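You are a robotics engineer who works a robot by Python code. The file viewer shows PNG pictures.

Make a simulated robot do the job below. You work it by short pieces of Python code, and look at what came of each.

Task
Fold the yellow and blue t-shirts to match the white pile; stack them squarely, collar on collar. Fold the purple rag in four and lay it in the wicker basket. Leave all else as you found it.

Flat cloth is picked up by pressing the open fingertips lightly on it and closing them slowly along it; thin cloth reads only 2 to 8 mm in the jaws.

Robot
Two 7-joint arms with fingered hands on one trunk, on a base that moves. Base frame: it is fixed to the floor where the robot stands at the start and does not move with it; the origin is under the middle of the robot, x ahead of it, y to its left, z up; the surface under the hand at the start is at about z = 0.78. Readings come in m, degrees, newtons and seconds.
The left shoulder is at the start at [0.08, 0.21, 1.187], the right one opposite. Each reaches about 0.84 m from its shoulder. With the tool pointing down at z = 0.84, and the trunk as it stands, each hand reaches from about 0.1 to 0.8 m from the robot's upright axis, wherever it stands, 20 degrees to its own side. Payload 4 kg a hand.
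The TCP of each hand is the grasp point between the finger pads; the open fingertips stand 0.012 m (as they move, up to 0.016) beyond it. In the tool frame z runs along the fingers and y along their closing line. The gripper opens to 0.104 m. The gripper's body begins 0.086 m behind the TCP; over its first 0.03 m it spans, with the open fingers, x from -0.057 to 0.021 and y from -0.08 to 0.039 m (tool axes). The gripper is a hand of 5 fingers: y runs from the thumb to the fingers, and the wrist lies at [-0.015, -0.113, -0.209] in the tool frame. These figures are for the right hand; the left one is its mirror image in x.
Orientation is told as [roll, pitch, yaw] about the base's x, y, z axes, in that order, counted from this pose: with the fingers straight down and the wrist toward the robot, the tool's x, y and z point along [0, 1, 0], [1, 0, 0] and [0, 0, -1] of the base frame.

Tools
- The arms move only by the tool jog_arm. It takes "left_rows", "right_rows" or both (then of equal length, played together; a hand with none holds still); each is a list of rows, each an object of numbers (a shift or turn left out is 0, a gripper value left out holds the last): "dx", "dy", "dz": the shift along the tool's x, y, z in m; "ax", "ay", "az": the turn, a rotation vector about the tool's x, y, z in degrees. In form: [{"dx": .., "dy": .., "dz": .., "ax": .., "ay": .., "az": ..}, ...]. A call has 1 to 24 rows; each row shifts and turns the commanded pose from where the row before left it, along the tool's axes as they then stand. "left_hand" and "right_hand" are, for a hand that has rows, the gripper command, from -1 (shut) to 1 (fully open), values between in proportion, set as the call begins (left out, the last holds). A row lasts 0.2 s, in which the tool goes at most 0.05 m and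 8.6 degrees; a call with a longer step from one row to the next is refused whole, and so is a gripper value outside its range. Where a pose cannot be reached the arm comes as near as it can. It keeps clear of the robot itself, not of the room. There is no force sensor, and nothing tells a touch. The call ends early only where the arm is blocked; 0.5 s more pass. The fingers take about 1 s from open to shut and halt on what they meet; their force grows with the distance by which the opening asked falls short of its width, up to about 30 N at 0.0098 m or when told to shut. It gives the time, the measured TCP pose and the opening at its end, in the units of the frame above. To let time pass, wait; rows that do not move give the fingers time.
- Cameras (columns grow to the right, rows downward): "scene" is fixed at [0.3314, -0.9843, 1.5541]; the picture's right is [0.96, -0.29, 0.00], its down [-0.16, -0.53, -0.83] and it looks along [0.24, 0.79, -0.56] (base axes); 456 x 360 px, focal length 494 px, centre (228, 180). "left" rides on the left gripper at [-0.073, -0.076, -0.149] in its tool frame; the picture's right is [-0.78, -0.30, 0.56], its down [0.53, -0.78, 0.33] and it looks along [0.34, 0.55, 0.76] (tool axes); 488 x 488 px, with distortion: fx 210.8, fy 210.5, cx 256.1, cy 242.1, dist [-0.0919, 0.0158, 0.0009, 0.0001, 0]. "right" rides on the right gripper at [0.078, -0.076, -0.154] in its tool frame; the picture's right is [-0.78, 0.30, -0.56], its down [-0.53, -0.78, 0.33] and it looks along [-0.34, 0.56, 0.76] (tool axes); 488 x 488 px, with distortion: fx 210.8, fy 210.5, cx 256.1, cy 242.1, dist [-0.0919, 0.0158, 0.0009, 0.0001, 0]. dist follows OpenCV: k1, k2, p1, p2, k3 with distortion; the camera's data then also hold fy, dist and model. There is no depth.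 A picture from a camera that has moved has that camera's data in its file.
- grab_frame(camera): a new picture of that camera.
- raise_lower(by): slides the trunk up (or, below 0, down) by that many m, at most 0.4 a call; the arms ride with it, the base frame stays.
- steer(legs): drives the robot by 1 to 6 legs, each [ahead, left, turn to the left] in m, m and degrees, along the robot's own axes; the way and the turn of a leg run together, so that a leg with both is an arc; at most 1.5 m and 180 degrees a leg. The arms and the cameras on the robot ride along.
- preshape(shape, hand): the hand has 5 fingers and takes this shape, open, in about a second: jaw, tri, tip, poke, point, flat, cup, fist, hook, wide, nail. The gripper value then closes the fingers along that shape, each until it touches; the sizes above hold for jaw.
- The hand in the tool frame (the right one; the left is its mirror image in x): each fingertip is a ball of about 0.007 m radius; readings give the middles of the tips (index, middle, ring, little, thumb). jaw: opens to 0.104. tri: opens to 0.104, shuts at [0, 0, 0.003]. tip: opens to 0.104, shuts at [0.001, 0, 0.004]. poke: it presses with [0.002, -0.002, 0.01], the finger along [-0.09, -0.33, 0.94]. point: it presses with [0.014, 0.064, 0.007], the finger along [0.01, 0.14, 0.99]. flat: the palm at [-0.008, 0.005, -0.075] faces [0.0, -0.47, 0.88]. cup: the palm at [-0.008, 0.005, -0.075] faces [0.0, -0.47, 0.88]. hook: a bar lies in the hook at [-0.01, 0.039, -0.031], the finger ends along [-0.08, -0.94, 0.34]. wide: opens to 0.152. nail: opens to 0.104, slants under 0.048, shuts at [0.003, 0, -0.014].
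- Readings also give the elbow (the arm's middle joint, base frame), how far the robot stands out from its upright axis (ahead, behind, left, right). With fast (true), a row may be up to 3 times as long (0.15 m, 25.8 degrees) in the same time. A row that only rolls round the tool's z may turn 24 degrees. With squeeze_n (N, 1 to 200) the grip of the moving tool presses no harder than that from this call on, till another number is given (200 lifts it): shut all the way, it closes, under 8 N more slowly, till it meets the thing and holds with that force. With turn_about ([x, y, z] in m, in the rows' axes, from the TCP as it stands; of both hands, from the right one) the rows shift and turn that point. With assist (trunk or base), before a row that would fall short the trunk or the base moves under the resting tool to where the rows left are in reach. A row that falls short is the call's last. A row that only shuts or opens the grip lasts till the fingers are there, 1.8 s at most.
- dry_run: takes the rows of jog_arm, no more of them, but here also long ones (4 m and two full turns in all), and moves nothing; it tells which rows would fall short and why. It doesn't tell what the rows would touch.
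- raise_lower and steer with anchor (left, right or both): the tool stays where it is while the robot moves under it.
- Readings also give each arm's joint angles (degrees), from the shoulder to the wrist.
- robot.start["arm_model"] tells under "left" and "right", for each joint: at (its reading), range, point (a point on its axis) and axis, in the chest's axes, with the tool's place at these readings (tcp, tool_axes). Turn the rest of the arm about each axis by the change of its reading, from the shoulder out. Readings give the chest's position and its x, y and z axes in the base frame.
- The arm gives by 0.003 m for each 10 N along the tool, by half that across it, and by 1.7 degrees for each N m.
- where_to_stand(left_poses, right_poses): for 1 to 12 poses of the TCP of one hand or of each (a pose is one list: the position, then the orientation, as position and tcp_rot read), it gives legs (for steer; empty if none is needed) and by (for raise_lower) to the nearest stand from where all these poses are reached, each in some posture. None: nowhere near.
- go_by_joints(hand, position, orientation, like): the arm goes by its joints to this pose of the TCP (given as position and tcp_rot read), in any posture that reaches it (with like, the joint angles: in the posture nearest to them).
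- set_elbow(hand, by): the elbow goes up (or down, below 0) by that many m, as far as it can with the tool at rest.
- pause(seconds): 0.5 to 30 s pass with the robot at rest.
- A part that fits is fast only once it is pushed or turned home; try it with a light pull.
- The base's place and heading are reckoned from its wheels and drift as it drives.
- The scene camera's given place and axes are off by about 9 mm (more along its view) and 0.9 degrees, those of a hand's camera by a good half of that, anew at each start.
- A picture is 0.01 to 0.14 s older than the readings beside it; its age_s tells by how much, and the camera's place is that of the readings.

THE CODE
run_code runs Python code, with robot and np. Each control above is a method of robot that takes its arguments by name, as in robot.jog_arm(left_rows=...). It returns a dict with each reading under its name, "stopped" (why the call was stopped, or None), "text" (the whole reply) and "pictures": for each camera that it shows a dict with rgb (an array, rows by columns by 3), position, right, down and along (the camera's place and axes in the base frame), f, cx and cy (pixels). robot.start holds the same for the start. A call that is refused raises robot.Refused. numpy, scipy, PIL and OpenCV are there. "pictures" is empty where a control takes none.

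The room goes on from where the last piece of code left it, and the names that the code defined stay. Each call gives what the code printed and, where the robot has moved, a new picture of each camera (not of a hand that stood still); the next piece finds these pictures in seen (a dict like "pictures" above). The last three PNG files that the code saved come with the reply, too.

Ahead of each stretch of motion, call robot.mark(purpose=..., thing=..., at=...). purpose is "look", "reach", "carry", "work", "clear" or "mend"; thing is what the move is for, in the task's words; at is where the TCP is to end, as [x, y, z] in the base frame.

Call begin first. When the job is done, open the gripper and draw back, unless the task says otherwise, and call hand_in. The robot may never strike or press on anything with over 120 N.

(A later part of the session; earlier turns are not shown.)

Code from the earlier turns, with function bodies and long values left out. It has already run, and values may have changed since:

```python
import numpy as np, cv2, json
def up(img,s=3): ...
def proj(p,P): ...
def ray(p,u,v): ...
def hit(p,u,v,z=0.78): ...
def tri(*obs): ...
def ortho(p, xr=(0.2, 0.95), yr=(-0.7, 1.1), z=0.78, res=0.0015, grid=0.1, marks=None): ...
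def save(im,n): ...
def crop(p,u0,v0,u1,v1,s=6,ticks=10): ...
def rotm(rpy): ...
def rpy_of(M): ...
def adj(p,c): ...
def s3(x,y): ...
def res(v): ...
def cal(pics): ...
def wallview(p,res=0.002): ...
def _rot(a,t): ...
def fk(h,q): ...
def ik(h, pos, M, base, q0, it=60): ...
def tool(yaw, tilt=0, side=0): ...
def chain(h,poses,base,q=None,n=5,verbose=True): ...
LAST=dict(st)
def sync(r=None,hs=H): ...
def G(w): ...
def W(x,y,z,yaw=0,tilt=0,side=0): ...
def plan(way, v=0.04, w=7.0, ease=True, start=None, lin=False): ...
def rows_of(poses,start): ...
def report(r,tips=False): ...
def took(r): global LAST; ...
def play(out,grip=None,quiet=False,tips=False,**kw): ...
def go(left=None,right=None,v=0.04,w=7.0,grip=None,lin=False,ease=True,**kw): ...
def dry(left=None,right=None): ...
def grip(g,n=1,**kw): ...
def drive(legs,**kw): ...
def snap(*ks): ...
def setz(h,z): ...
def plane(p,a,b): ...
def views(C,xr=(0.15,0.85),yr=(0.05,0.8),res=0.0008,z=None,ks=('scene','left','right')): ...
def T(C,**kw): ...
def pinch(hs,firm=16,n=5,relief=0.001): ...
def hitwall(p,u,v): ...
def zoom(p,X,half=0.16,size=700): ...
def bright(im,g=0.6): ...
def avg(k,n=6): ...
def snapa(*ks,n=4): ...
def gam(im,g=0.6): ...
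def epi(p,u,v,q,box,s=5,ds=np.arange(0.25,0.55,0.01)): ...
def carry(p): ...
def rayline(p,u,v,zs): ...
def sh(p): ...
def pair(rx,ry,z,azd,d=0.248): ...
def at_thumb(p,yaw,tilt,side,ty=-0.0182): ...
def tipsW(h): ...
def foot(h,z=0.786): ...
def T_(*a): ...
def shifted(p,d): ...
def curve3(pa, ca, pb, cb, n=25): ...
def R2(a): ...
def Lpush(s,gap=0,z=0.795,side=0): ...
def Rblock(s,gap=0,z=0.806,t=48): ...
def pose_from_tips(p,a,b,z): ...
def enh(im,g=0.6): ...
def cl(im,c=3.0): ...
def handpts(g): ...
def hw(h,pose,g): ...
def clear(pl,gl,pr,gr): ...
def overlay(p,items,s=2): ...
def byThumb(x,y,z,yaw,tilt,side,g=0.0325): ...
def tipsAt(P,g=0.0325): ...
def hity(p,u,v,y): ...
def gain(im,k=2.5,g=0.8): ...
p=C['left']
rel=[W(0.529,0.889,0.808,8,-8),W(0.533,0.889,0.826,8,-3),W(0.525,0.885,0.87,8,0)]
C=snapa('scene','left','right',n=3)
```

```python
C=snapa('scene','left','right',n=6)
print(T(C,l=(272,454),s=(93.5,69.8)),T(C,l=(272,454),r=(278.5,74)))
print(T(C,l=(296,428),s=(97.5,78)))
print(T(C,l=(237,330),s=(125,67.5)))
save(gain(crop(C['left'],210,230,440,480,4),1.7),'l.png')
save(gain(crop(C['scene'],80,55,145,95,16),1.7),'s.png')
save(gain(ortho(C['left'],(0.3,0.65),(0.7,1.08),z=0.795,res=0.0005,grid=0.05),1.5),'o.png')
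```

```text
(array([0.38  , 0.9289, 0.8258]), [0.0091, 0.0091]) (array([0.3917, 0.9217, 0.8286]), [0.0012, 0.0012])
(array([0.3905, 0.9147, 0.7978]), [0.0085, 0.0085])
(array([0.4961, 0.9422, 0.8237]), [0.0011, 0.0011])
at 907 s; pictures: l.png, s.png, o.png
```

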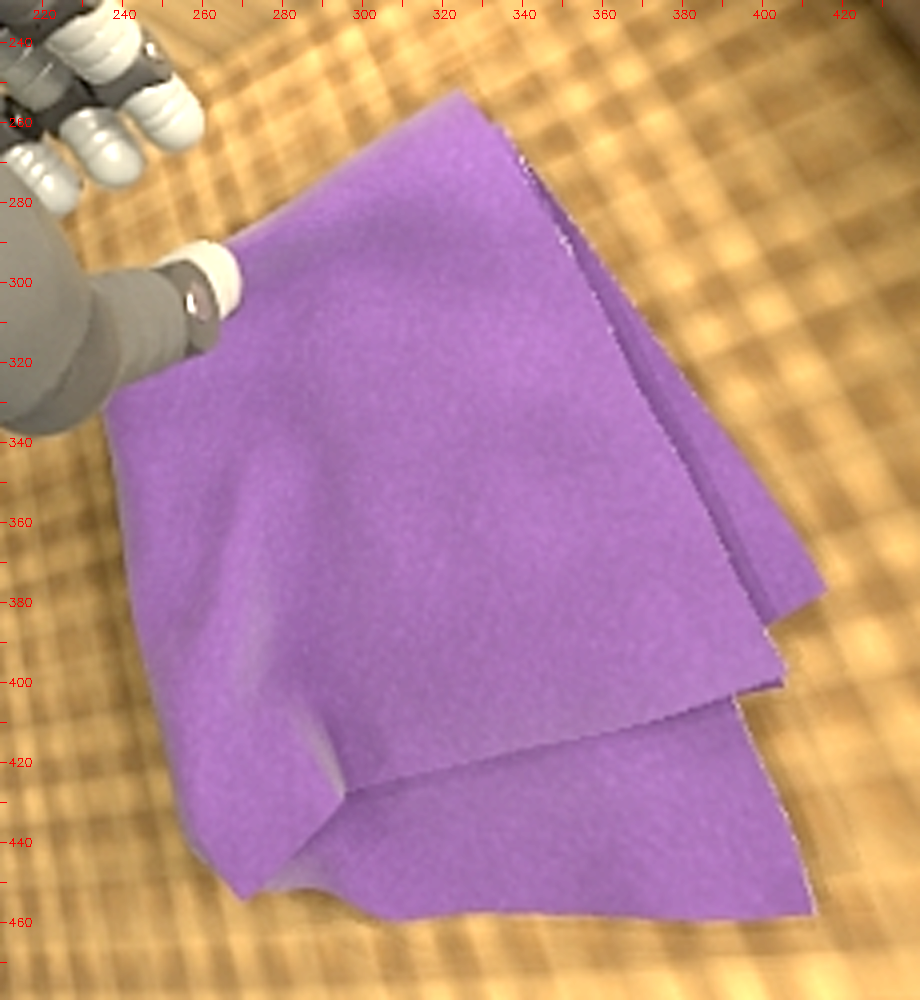

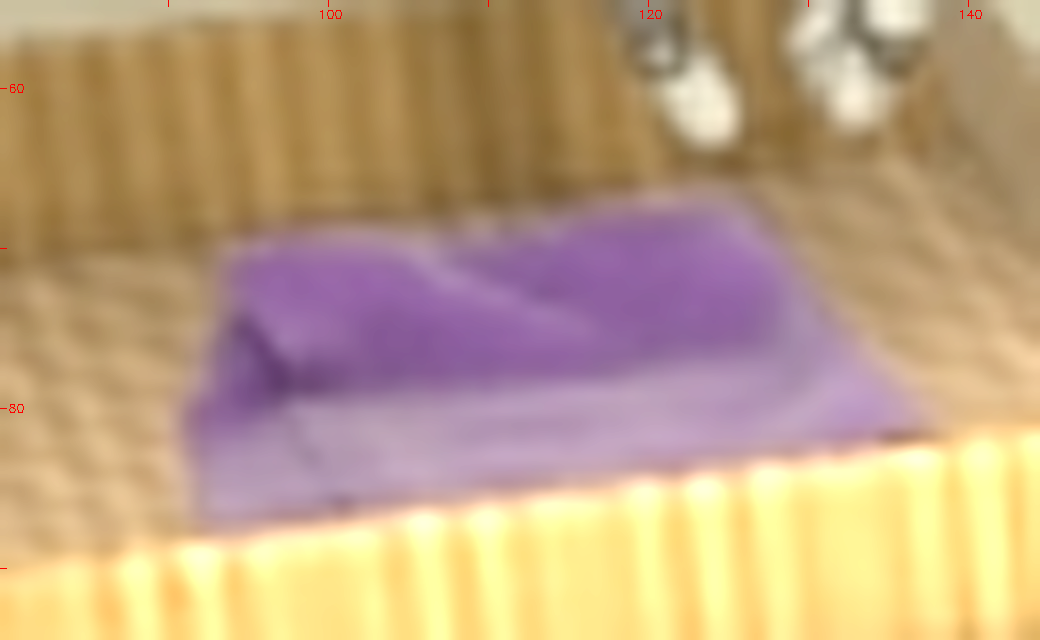

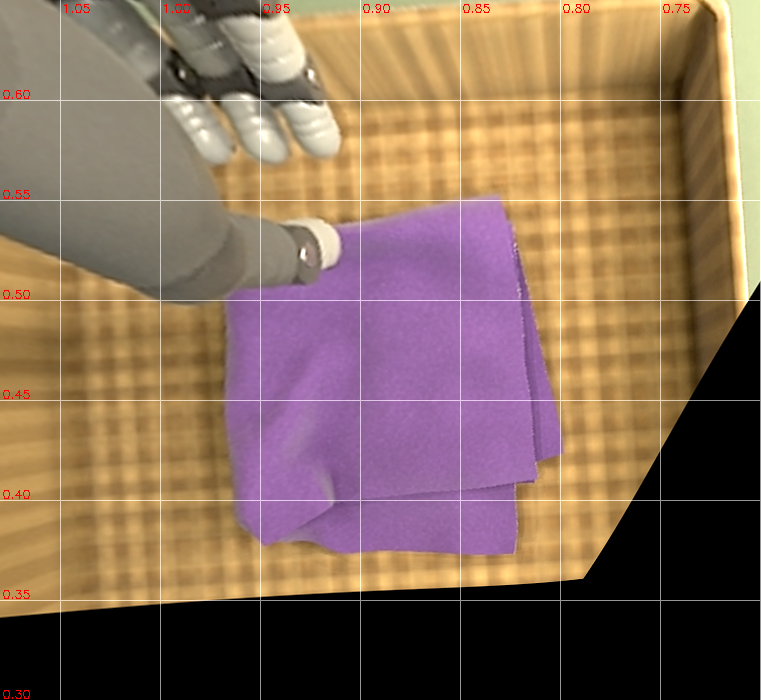

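```python
robot.mark(purpose="work",thing="smooth the purple rag's raised edge in the basket",at=[0.448,0.942,0.801])
st=[W(0.47,0.88,0.85,8,0),W(0.453,0.89,0.82,8,0),W(0.45,0.92,0.809,8,0),W(0.448,0.938,0.804,8,0),W(0.448,0.941,0.800,8,0)]
dry(st,None)
go(st,None,v=[0.02,0.015,0.01,0.007,0.003],grip={'left':0.07},tips=True)
C=snapa('scene','left','right',n=3)
save(gain(crop(C['scene'],80,45,145,95,14),1.5),'s.png')
save(gain(cv2.resize(np.array(C['left']['rgb']).astype(np.uint8),None,fx=2,fy=2,interpolation=cv2.INTER_CUBIC),1.5),'l.png')
```

```text
every row is in reach
left fingertips at the last pose, as now bent (base frame): [[0.465, 0.937, 0.798], [0.462, 0.954, 0.798], [0.461, 0.971, 0.802], [0.46, 0.986, 0.814], [0.429, 0.938, 0.799]]
t=910.5 stop=None base=[-0.0192, 0.3402, -0.3] chest z=1.1869
 l pos=[0.4472, 0.9399, 0.8022] rot=[-0.1, -0.1, 8.0] open=0.0688 err_mm=[-0.8 -1.1  2.2] 0.1deg elb=[0.092, 0.761, 0.975] q=[78, 48, -47, 58, 54, -62, -35]
   tips=[[-0.0061, 0.0418, 0.004], [0.0108, 0.0417, 0.004], [0.0279, 0.0418, 0.0014], [0.0426, 0.0451, -0.0132], [-0.0007, -0.0426, 0.0038]] z=[0.7983 0.7983 0.8008 0.8154 0.7983]
 r pos=[0.3196, 0.1205, 0.8859] rot=[-0.1, -6.1, 77.7] open=0.0374 err_mm=[-0.4  0.5  0.9] 0.3deg elb=[0.029, -0.095, 0.99] q=[92, 49, -88, 112, -90, 85, 119]
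   tips=[[0.006, 0.0252, 0.0044], [-0.0109, 0.0245, 0.0036], [-0.0264, 0.026, 0.0], [-0.0434, 0.0281, -0.0118], [0.0, -0.026, 0.002]] z=[0.8842 0.8849 0.8887 0.9007 0.8811]
at 911 s; pictures: scene, left, s.png, l.png
```

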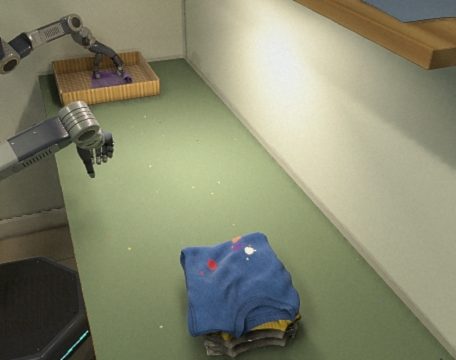

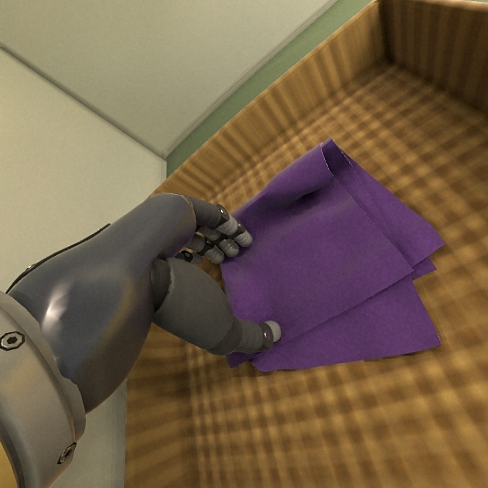

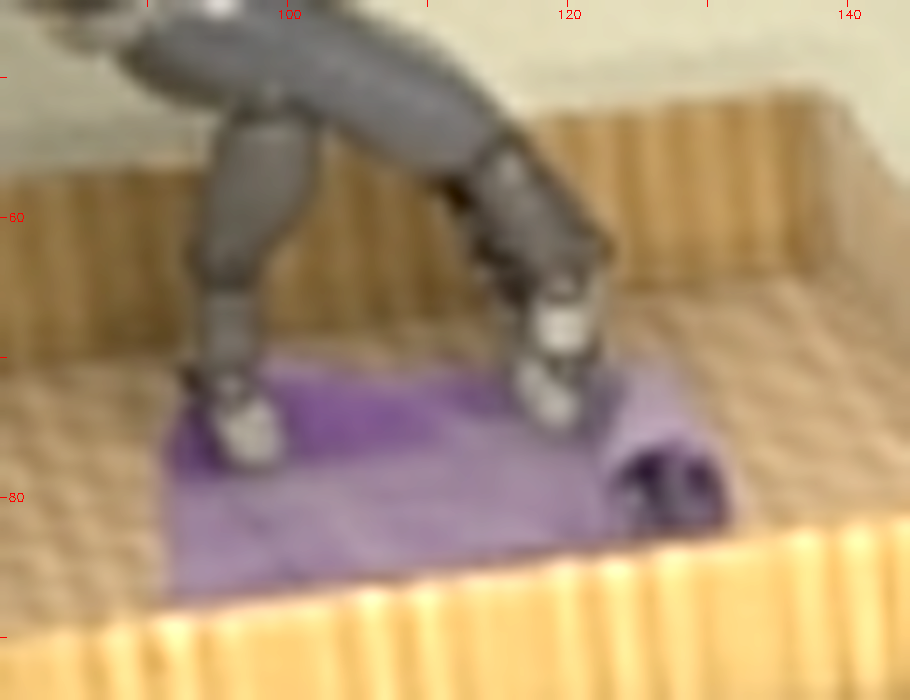

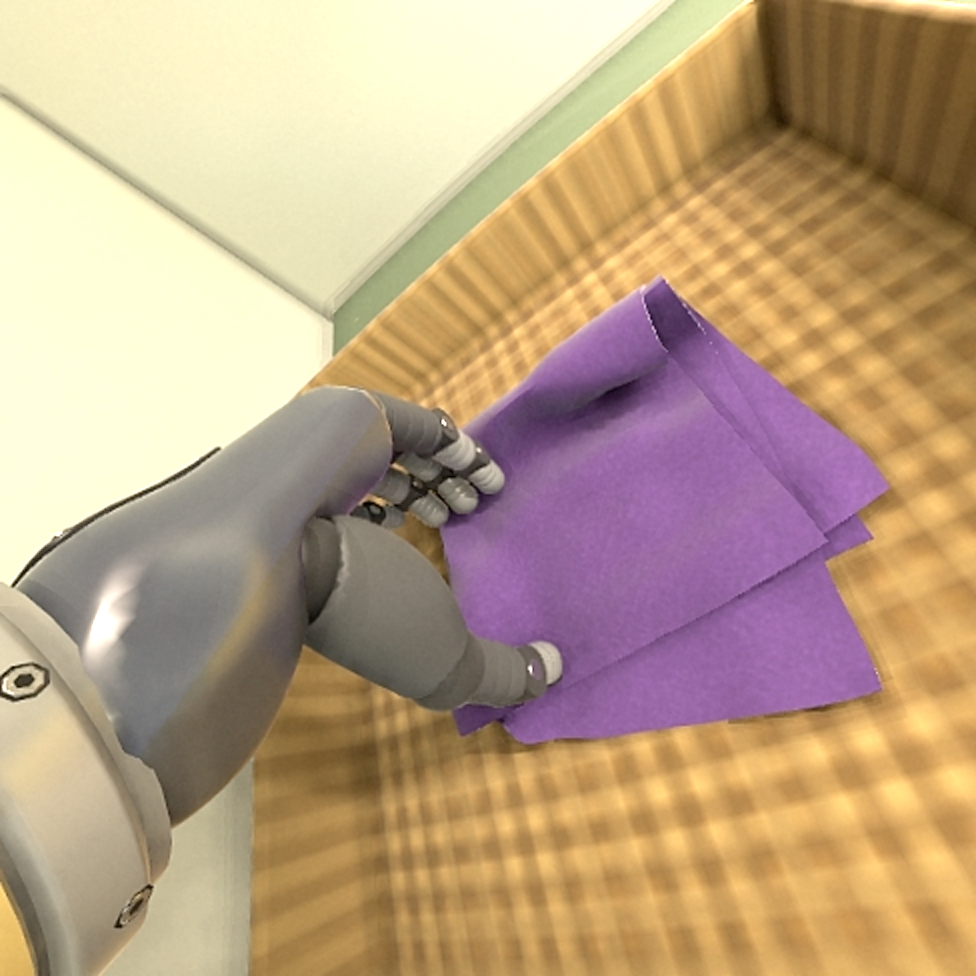

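```python
C1=snapa('scene','left','right',n=6)
save(gain(ortho(C1['left'],(0.3,0.65),(0.7,1.08),z=0.79,res=0.0005,grid=0.05,marks=tipsW('left')),1.5),'o.png')
save(gain(crop(C1['left'],200,120,460,390,4),1.7),'l.png')
save(gain(crop(C1['right'],255,55,330,130,12),1.5),'r.png')
print(tipsW('left').round(3))
print(T(C1,l=(330,139),s=(128,76.5)))
print(T(C1,l=(231,368),s=(93.5,72)))
```

```text
[[0.489 0.94  0.798]
 [0.487 0.956 0.798]
 [0.485 0.973 0.801]
 [0.486 0.988 0.815]
 [0.405 0.933 0.798]]
(array([0.4977, 0.8329, 0.8335]), [0.0063, 0.0063])
(array([0.3784, 0.9687, 0.8063]), [0.0067, 0.0067])
at 911 s; pictures: o.png, l.png, r.png
```

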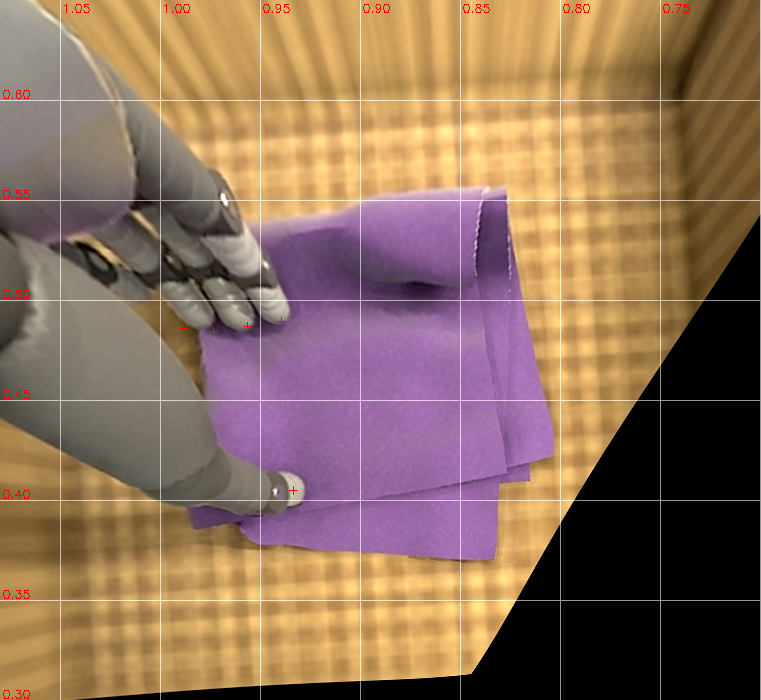

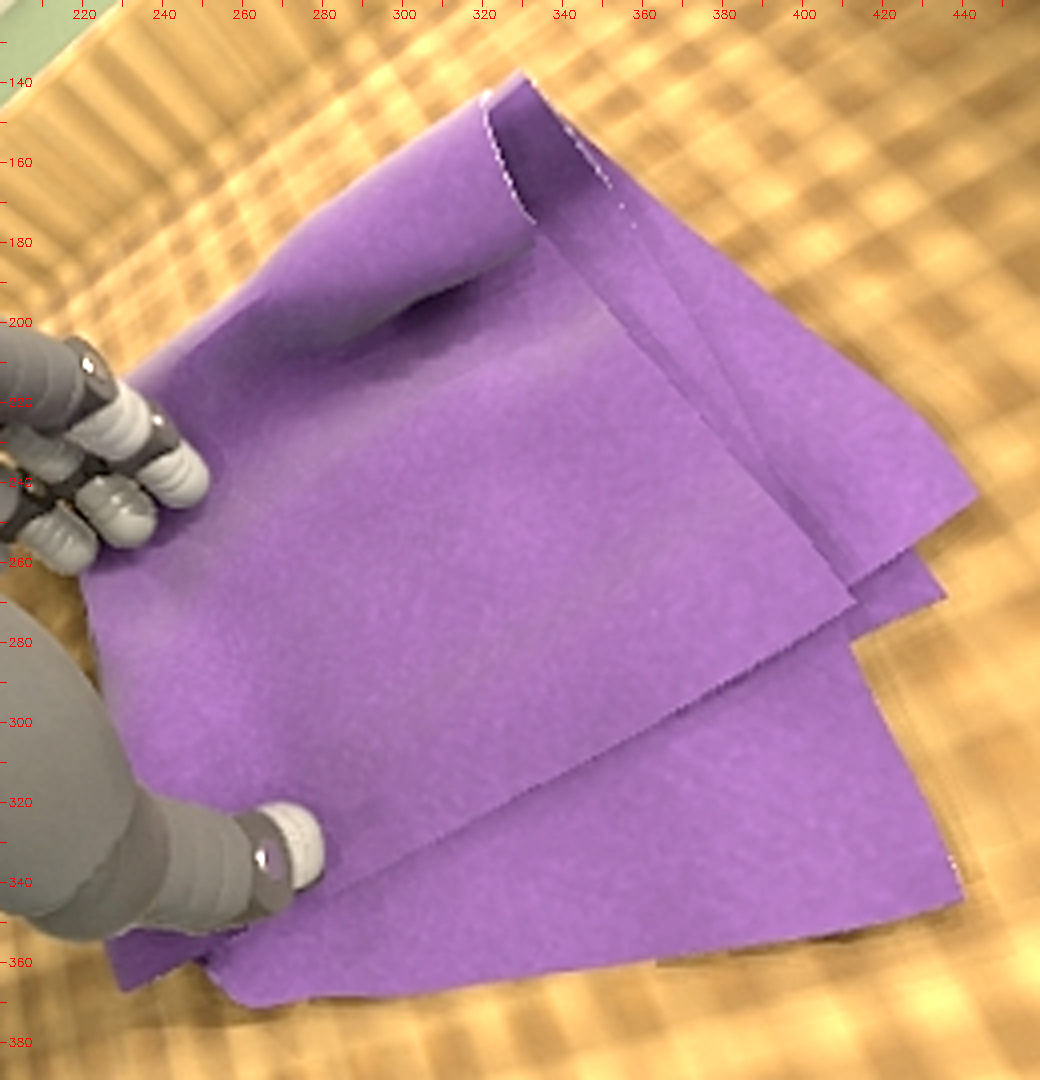

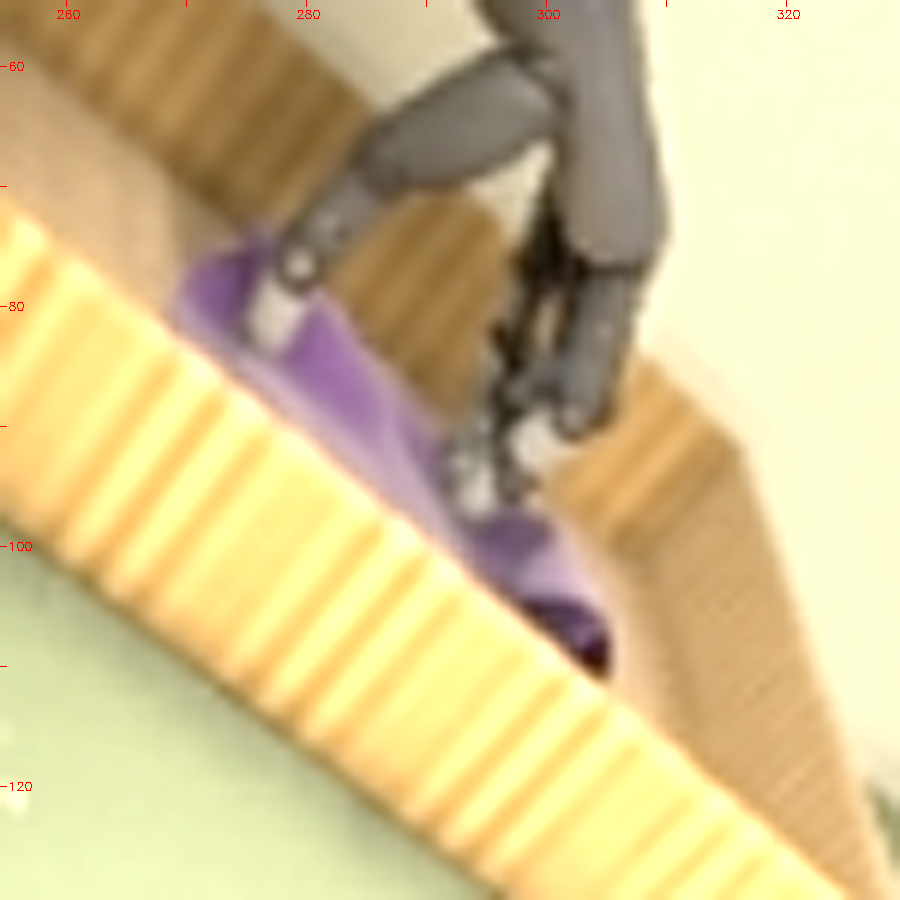

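```python
go([W(0.448,0.941,0.812,8,0),W(0.458,0.925,0.845,8,0)],None,v=[0.008,0.018],tips=False)
C2=snapa('scene','left','right',n=6)
save(gain(ortho(C2['left'],(0.3,0.65),(0.7,1.08),z=0.79,res=0.0005,grid=0.05),1.5),'o.png')
save(gain(crop(C2['scene'],80,45,145,95,14),1.5),'s.png')
save(gain(crop(C2['left'],200,150,460,420,4),1.7),'l.png')
```

```text
t=912.0 stop=None base=[-0.0192, 0.3402, -0.3] chest z=1.1872
 l pos=[0.4572, 0.9242, 0.8464] rot=[0.0, 0.0, 8.0] open=0.0688 err_mm=[-0.8 -0.8  1.4] 0.0deg elb=[0.093, 0.769, 0.984] q=[78, 50, -49, 65, 52, -68, -28]
 r pos=[0.3197, 0.1206, 0.8858] rot=[-0.1, -6.1, 77.7] open=0.0374 err_mm=[-0.3  0.6  0.8] 0.3deg elb=[0.029, -0.095, 0.99] q=[92, 49, -88, 112, -90, 85, 119]
at 912 s; pictures: scene, left, o.png, s.png, l.png
```

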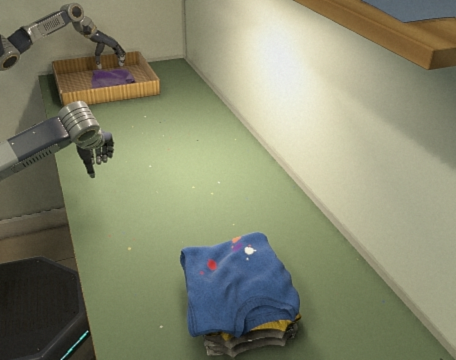

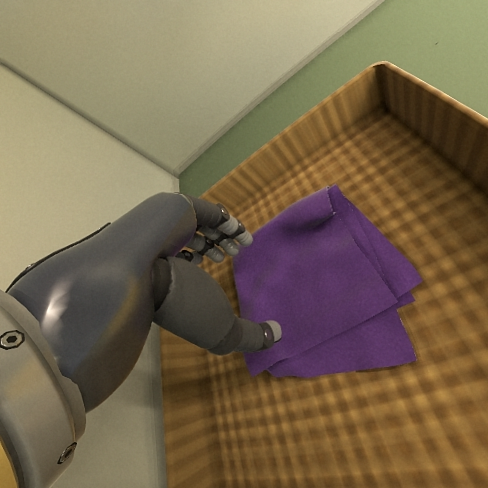

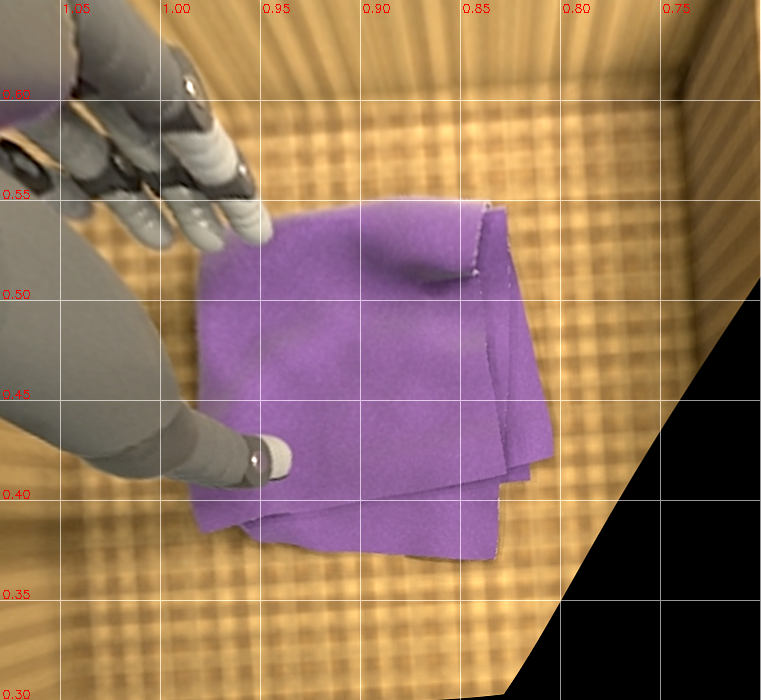

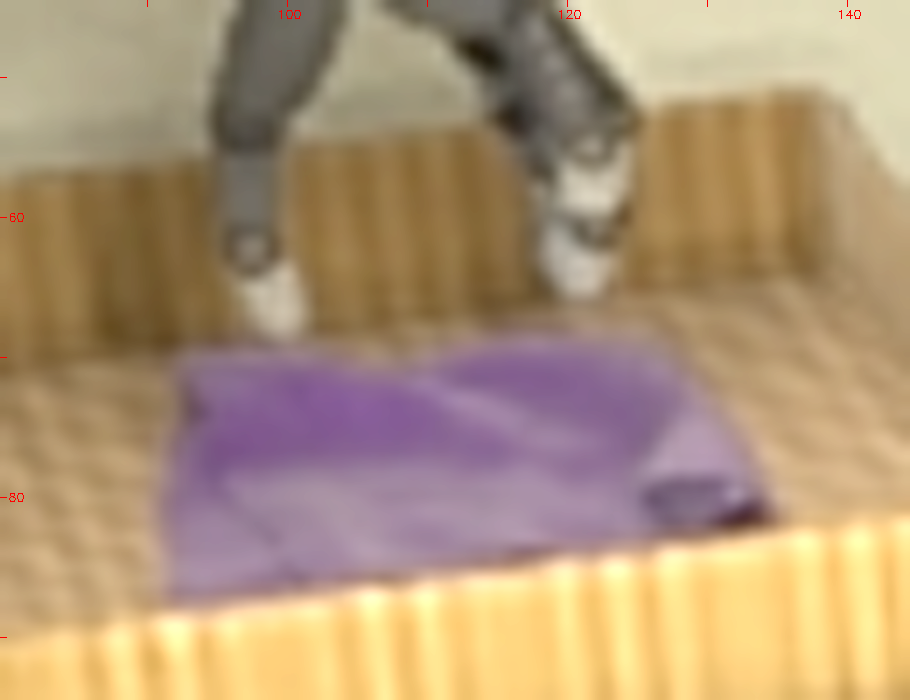

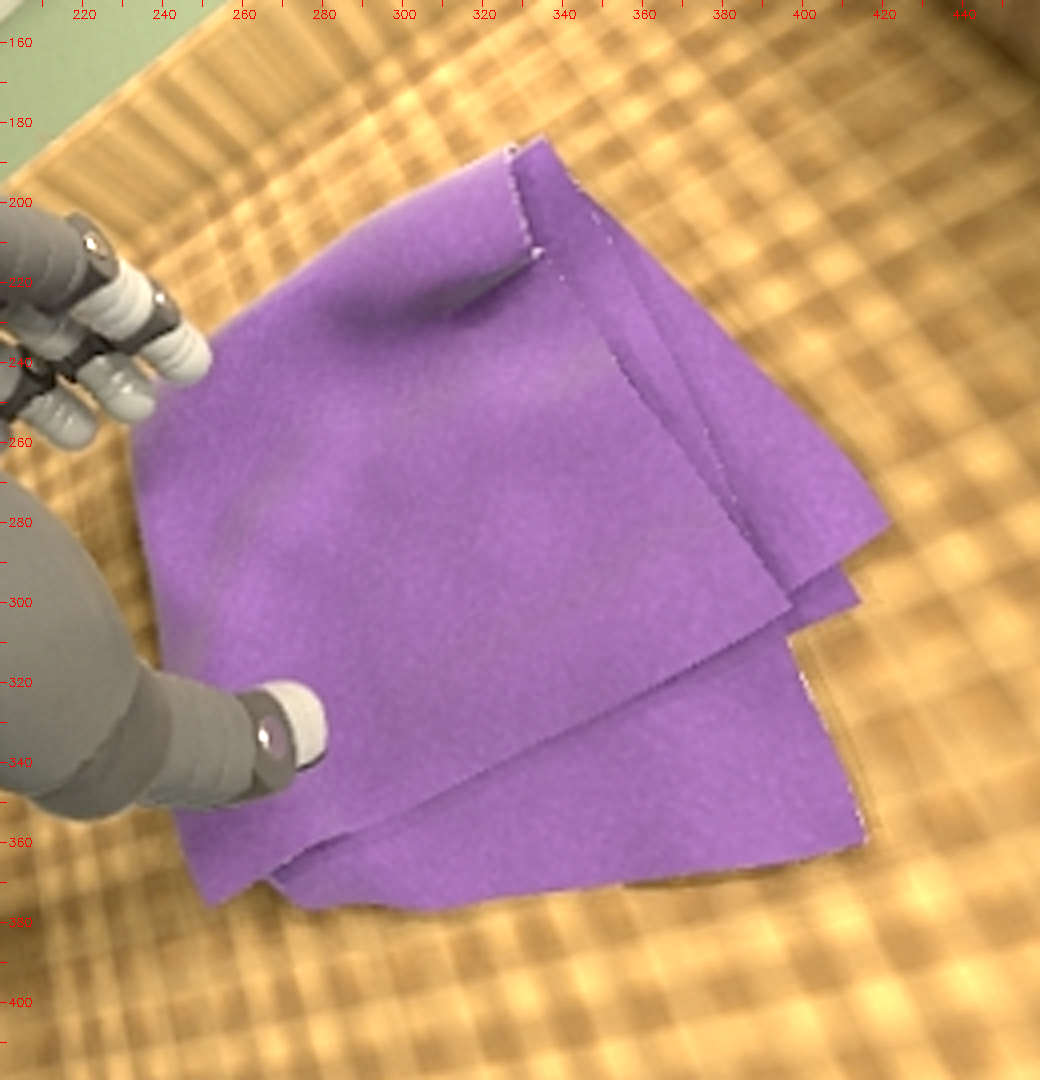

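```python
tp=tipsW('left')
print(proj(C2['scene'],tp[4]),proj(C2['right'],tp[4]),proj(C2['scene'],tp[0]))
print(T(C2,l=(252,376),s=(92.5,69.7)))
print(T(C2,l=(232,252),s=(124,68.5)))
print(T(C2,l=(334,213),s=(126,79)))
save(gain(crop(C2['right'],255,55,330,130,12),1.5),'r.png')
for uvs in [((439,345),(415,360)),((412,270),(397,301)),((444,243),(421,280)),((436,269),(414,300))]:
    print(tri((C1['left'],*uvs[0]),(C2['left'],*uvs[1])))
```

```text
[104.59818253  66.90818678] [286.09563319  75.04968911] [126.23823443  64.45404438]
(array([0.3772, 0.9585, 0.8193]), [0.0083, 0.0083])
(array([0.4975, 0.9491, 0.8232]), [0.0087, 0.0087])
(array([0.4901, 0.8403, 0.8192]), [0.0052, 0.0052])
(array([0.37032574, 0.83352916, 0.78567973]), [0.0001, 0.0001])
(array([0.413825  , 0.82741774, 0.79113714]), [0.0003, 0.0003])
(array([0.42235125, 0.80443714, 0.79198941]), [0.0003, 0.0003])
(array([0.41029237, 0.81539026, 0.78884736]), [0.0004, 0.0004])
at 912 s; pictures: r.png
```

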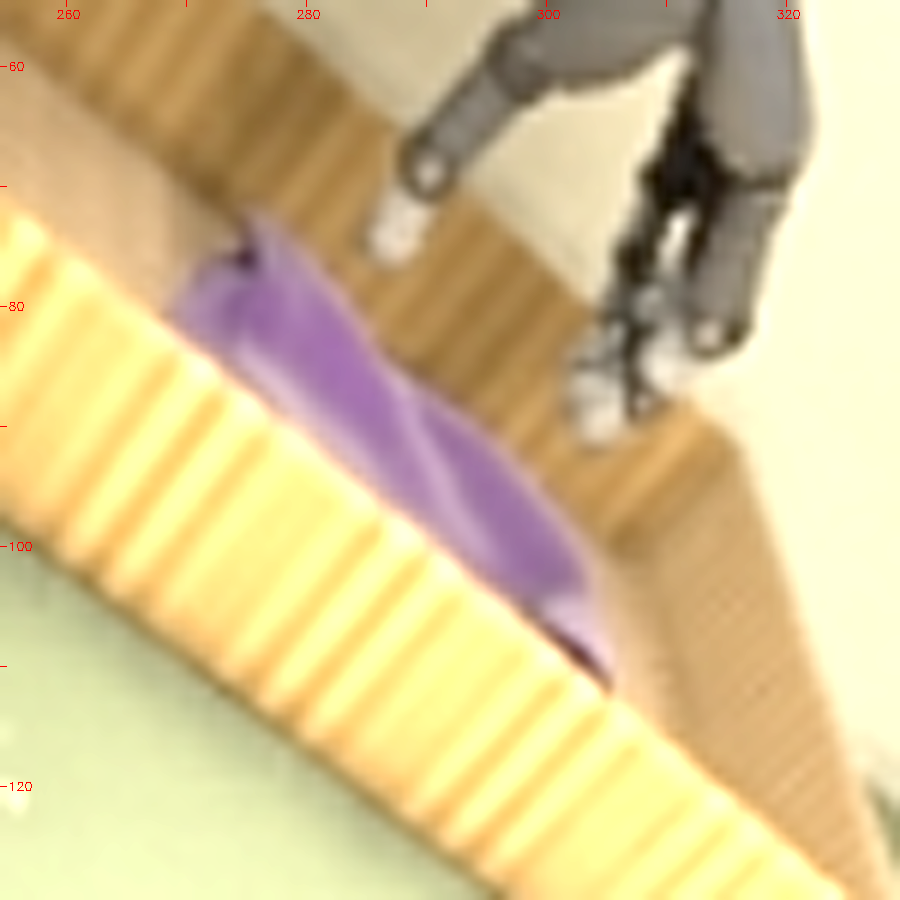

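```python
st=[W(0.48,0.912,0.852,50,0),W(0.497,0.9015,0.835,88,0),W(0.499,0.9015,0.817,92,0),W(0.507,0.9015,0.803,101,0),W(0.508,0.9015,0.7985,102,0)]
dry(st,None)
q=chain('left',[(0.458,0.925,0.845,8),(0.48,0.912,0.852,50),(0.497,0.9015,0.835,88),(0.508,0.9015,0.7985,102),(0.41,0.905,0.7985,95)],LAST['robot x, y, heading'] if 'robot x, y, heading' in LAST else (-0.0192,0.3402,-0.3),q=np.array([78, 50, -49, 65, 52, -68, -28.]))
```

```text
every row is in reach
left fingertips at the last pose, as now bent (base frame): [[0.504, 0.943, 0.796], [0.487, 0.94, 0.796], [0.471, 0.936, 0.799], [0.455, 0.936, 0.813], [0.516, 0.859, 0.797]]
Traceback (most recent call last):
  File "code328", line 3, in <module>
    q=chain('left',[(0.458,0.925,0.845,8),(0.48,0.912,0.852,50),(0.497,0.9015,0.835,88),(0.508,0.9015,0.7985,102),(0.41,0.905,0.7985,95)],LAST['robot x, y, heading'] if 'robot x, y, heading' in LAST else (-0.0192,0.3402,-0.3),q=np.array([78, 50, -49, 65, 52, -68, -28.]))
  File "code7", line 37, in chain
    q,e,pts=ik(h,c[:3],tool(*c[3:]),base,q)
            ~~^^^^^^^^^^^^^^^^^^^^^^^^^^^^^
  File "code7", line 14, in ik
    Rb=R.from_euler('z',base[2],degrees=True).as_matrix(); o=np.array([base[0]+.006,base[1],base[3]])
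                                                                                            ~~~~^^^
IndexError: list index out of range
at 912 s; pictures: scene
```

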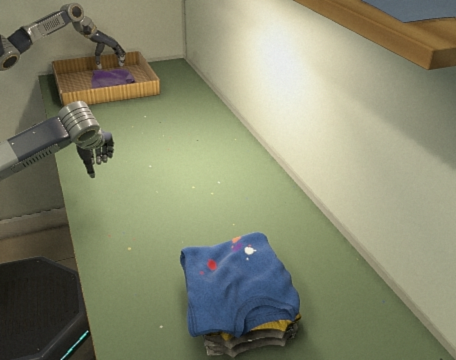

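```python
q=chain('left',[(0.458,0.925,0.845,8),(0.48,0.912,0.852,50),(0.497,0.9015,0.835,88),(0.508,0.9015,0.7985,102),(0.41,0.905,0.7985,95)],(-0.0192,0.3402,-0.3,1.187),q=np.array([78, 50, -49, 65, 52, -68, -28.]))
```

```text
l [0.46 0.92 0.84 8.   0.   0.  ] err 0.000 [ 78.  50. -49.  65.  52. -67. -28.] elb [0.1  0.77 0.98] wr [0.34 0.92 1.05]
l [ 0.48  0.91  0.85 50.    0.    0.  ] err 0.000 [ 70.  46. -50.  74.  16. -73.  30.] elb [0.12 0.75 0.97] wr [0.4  0.83 1.06]
l [ 0.5   0.9   0.84 88.    0.    0.  ] err 0.000 [ 53.  50. -46.  60.  -2. -88.  73.] elb [0.19 0.73 0.98] wr [0.48 0.79 1.04]
l [  0.51   0.9    0.8  102.     0.     0.  ] err 0.000 [ 44.  53. -43.  44.  -4. -87.  88.] elb [0.22 0.72 1.  ] wr [0.52 0.79 1.01]
l [ 0.41  0.9   0.8  95.    0.    0.  ] err 0.000 [ 65.  37. -49.  74.  -9. -90.  74.] elb [0.12 0.71 0.94] wr [0.4  0.79 1.01]
at 912 s; pictures: none, as the robot has not moved
```

```python
robot.mark(purpose="work",thing="press the purple rag's crease flat in the basket",at=[0.508,0.9015,0.7985])
go(st,None,v=[0.02,0.02,0.012,0.008,0.004],w=8,grip={'left':0.089},tips=True)
C3=snapa('scene','left','right',n=3)
save(gain(ortho(C3['left'],(0.3,0.65),(0.7,1.08),z=0.79,res=0.0005,grid=0.05,marks=tipsW('left')),1.5),'o.png')
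save(gain(crop(C3['scene'],80,45,145,95,14),1.5),'s.png')
save(gain(cv2.resize(np.array(C3['left']['rgb']).astype(np.uint8),None,fx=2,fy=2,interpolation=cv2.INTER_CUBIC),1.5),'l.png')
```

```text
t=915.6 stop=None base=[-0.0192, 0.3402, -0.3] chest z=1.1874
 l pos=[0.5068, 0.9007, 0.801] rot=[0.2, -0.1, 101.9] open=0.0884 err_mm=[-1.2 -0.8  2.5] 0.2deg elb=[0.222, 0.719, 0.999] q=[43, 54, -42, 44, -4, -88, 88]
   tips=[[-0.006, 0.0518, 0.0039], [0.011, 0.0511, 0.0038], [0.0287, 0.0519, 0.0013], [0.0431, 0.0524, -0.0162], [-0.0002, -0.0527, 0.0029]] z=[0.7972 0.7973 0.7999 0.8174 0.798 ]
 r pos=[0.3195, 0.1202, 0.8858] rot=[-0.1, -6.1, 77.7] open=0.0374 err_mm=[-0.5  0.2  0.8] 0.3deg elb=[0.028, -0.095, 0.99] q=[92, 49, -88, 112, -90, 85, 119]
   tips=[[0.006, 0.0252, 0.0044], [-0.0109, 0.0245, 0.0036], [-0.0264, 0.026, 0.0], [-0.0434, 0.0281, -0.0118], [0.0, -0.026, 0.002]] z=[0.8841 0.8848 0.8886 0.9006 0.881 ]
at 916 s; pictures: scene, left, o.png, s.png, l.png
```

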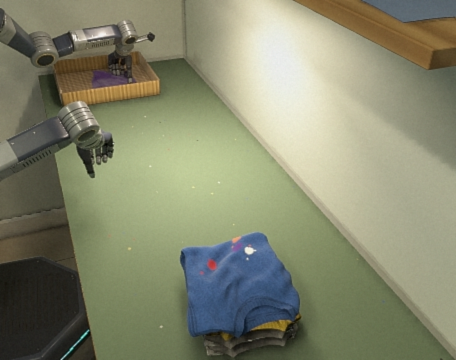

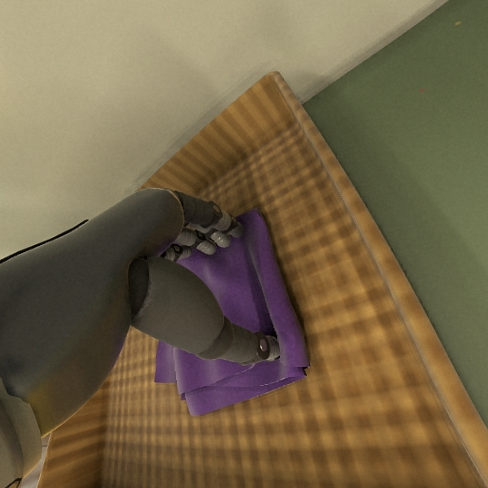

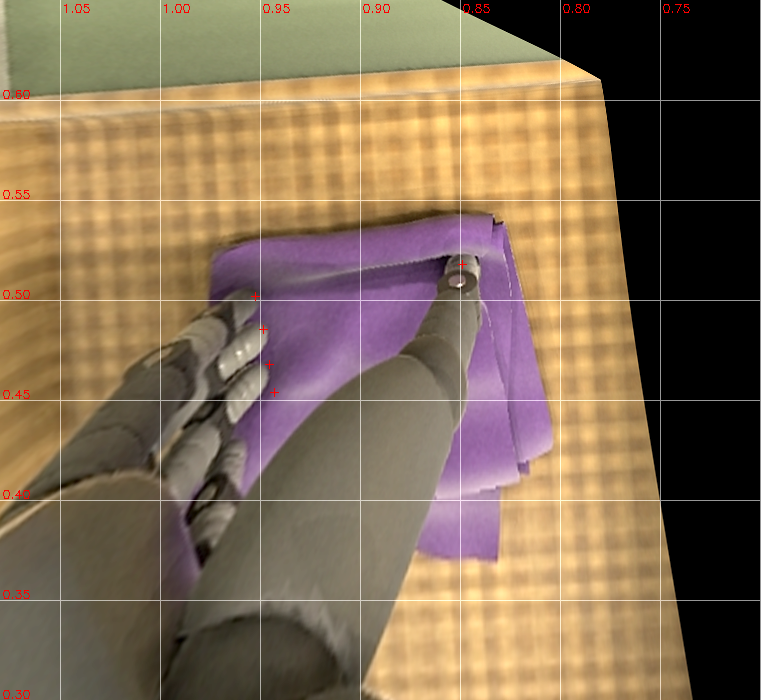

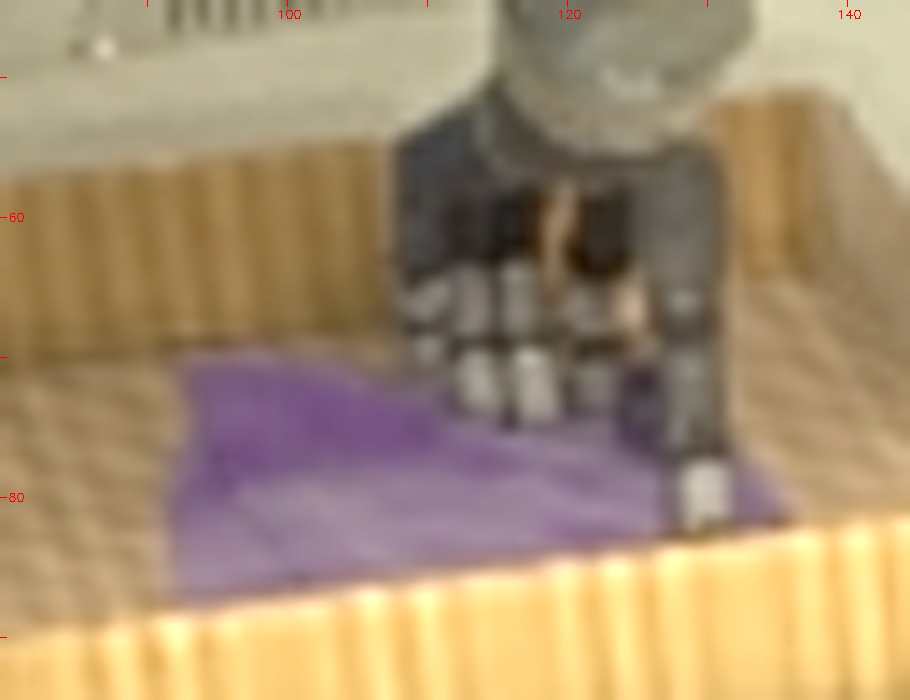

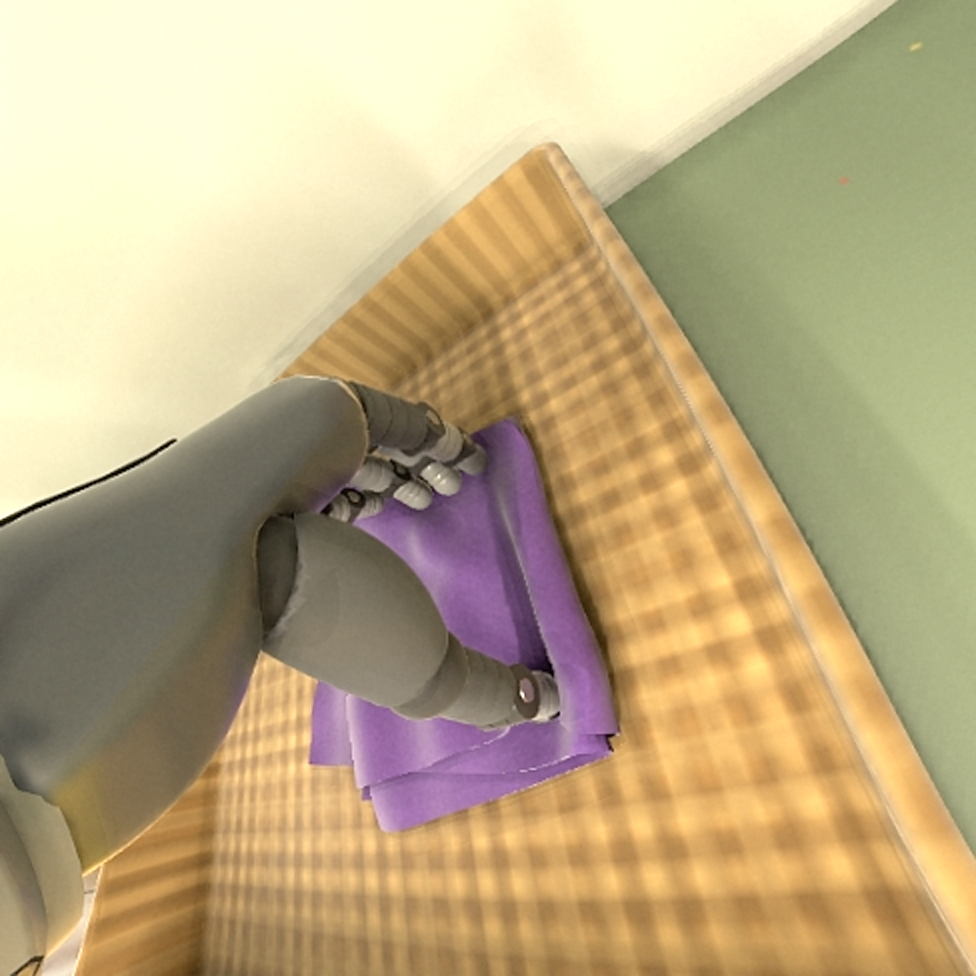

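```python
robot.mark(purpose="work",thing="press the purple rag's raised corner flat in the basket",at=[0.41,0.905,0.80])
go([W(0.505,0.9015,0.812,100,0),W(0.48,0.90,0.838,97,0),W(0.435,0.897,0.845,95,0)],None,v=[0.007,0.016,0.02],tips=False)
C4=snapa('scene','left','right',n=4)
save(gain(ortho(C4['left'],(0.3,0.65),(0.7,1.08),z=0.79,res=0.0005,grid=0.05,marks=tipsW('left')),1.5),'o.png')
save(gain(crop(C4['scene'],80,45,145,95,14),1.5),'s.png')
save(gain(cv2.resize(np.array(C4['left']['rgb']).astype(np.uint8),None,fx=2,fy=2,interpolation=cv2.INTER_CUBIC),1.5),'l.png')
```

```text
t=917.8 stop=None base=[-0.0191, 0.3402, -0.3] chest z=1.1873
 l pos=[0.4338, 0.8957, 0.8466] rot=[-0.1, 0.1, 95.4] open=0.0888 err_mm=[-1.2 -1.3  1.6] 0.4deg elb=[0.148, 0.727, 0.96] q=[60, 44, -46, 75, -6, -98, 75]
 r pos=[0.3199, 0.1204, 0.8857] rot=[-0.1, -6.1, 77.7] open=0.0374 err_mm=[-0.1  0.4  0.7] 0.3deg elb=[0.029, -0.095, 0.99] q=[92, 49, -88, 112, -90, 85, 119]
at 918 s; pictures: scene, left, o.png, s.png, l.png
```

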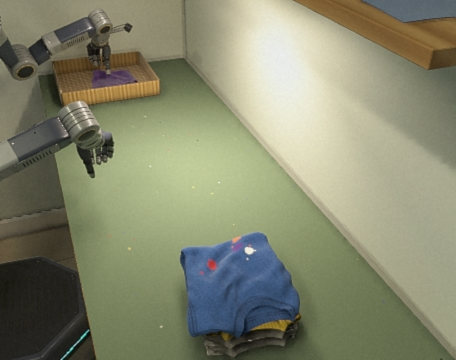

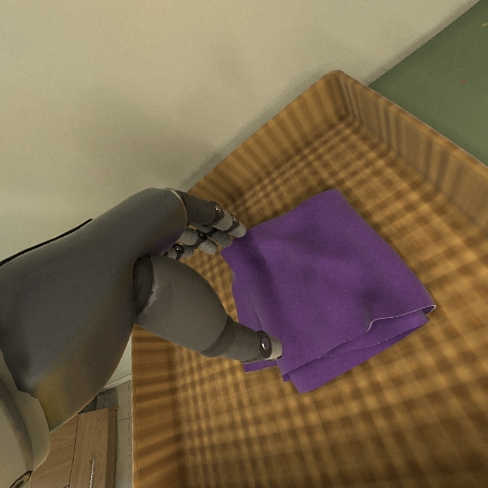

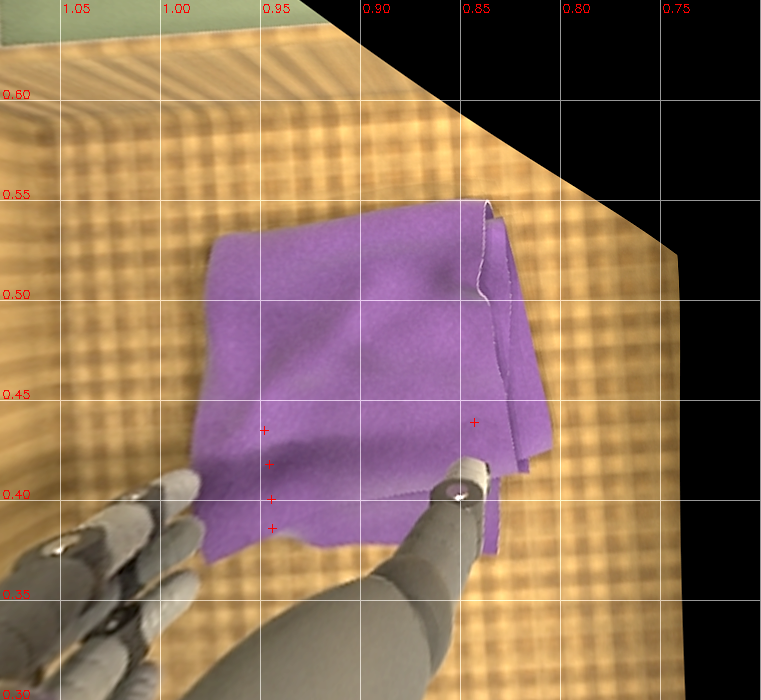

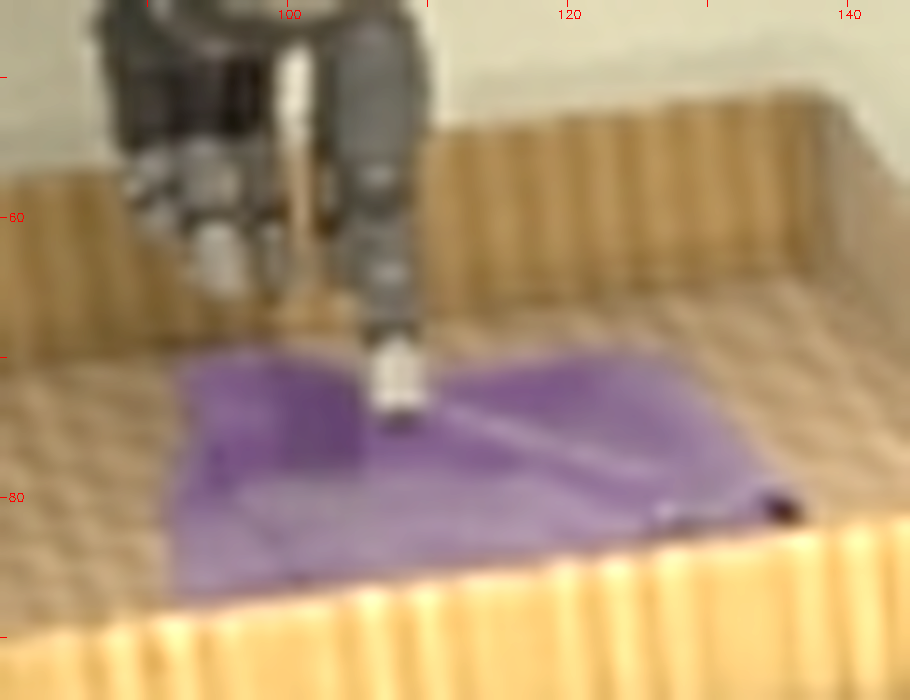

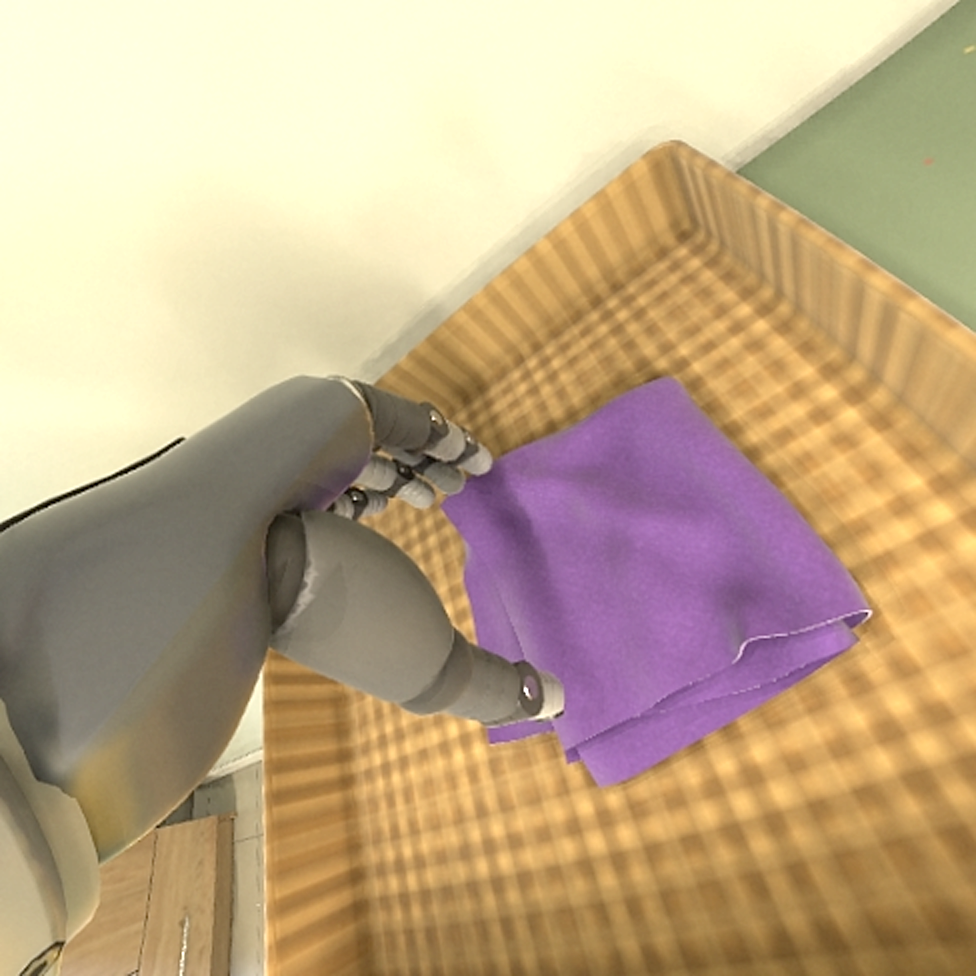

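```python
print(tri((C2['left'],252,376),(C4['left'],220,253)), tri((C2['left'],232,252),(C4['left'],335,189)))
go([W(0.422,0.899,0.826,94,0),W(0.42,0.906,0.806,94,0),W(0.42,0.908,0.797,94,0),W(0.42,0.908,0.7968,94,0)],None,v=[0.015,0.01,0.005,0.0001],tips=True)
C5=snapa('scene','left',n=3)
save(gain(ortho(C5['left'],(0.3,0.65),(0.7,1.08),z=0.79,res=0.0005,grid=0.05,marks=tipsW('left')),1.5),'o.png')
save(gain(crop(C5['scene'],80,45,145,95,14),1.5),'s.png')
save(gain(cv2.resize(np.array(C5['left']['rgb']).astype(np.uint8),None,fx=2,fy=2,interpolation=cv2.INTER_CUBIC),1.5),'l.png')
```

```text
(array([0.38506137, 0.96095643, 0.81176936]), [0.0016, 0.0016]) (array([0.53102002, 0.97669678, 0.78675507]), [0.0035, 0.0035])
t=920.1 stop=None base=[-0.0192, 0.3402, -0.3] chest z=1.1869
 l pos=[0.4187, 0.9068, 0.7999] rot=[0.0, 0.2, 94.1] open=0.0873 err_mm=[-1.3 -1.2  3.1] 0.2deg elb=[0.127, 0.717, 0.946] q=[64, 39, -49, 72, -7, -90, 74]
   tips=[[-0.0062, 0.052, 0.0027], [0.011, 0.0511, 0.0038], [0.0287, 0.0519, 0.0013], [0.0431, 0.0524, -0.0162], [-0.0002, -0.0527, 0.0029]] z=[0.797  0.7959 0.7984 0.8159 0.7972]
 r pos=[0.3196, 0.1201, 0.8857] rot=[-0.1, -6.1, 77.7] open=0.0374 err_mm=[-0.4  0.1  0.7] 0.3deg elb=[0.029, -0.095, 0.99] q=[92, 49, -88, 112, -90, 85, 119]
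   tips=[[0.006, 0.0252, 0.0044], [-0.0109, 0.0245, 0.0036], [-0.0264, 0.026, 0.0], [-0.0434, 0.0281, -0.0118], [0.0, -0.026, 0.002]] z=[0.884  0.8847 0.8885 0.9005 0.8809]
at 920 s; pictures: scene, left, o.png, s.png, l.png
```

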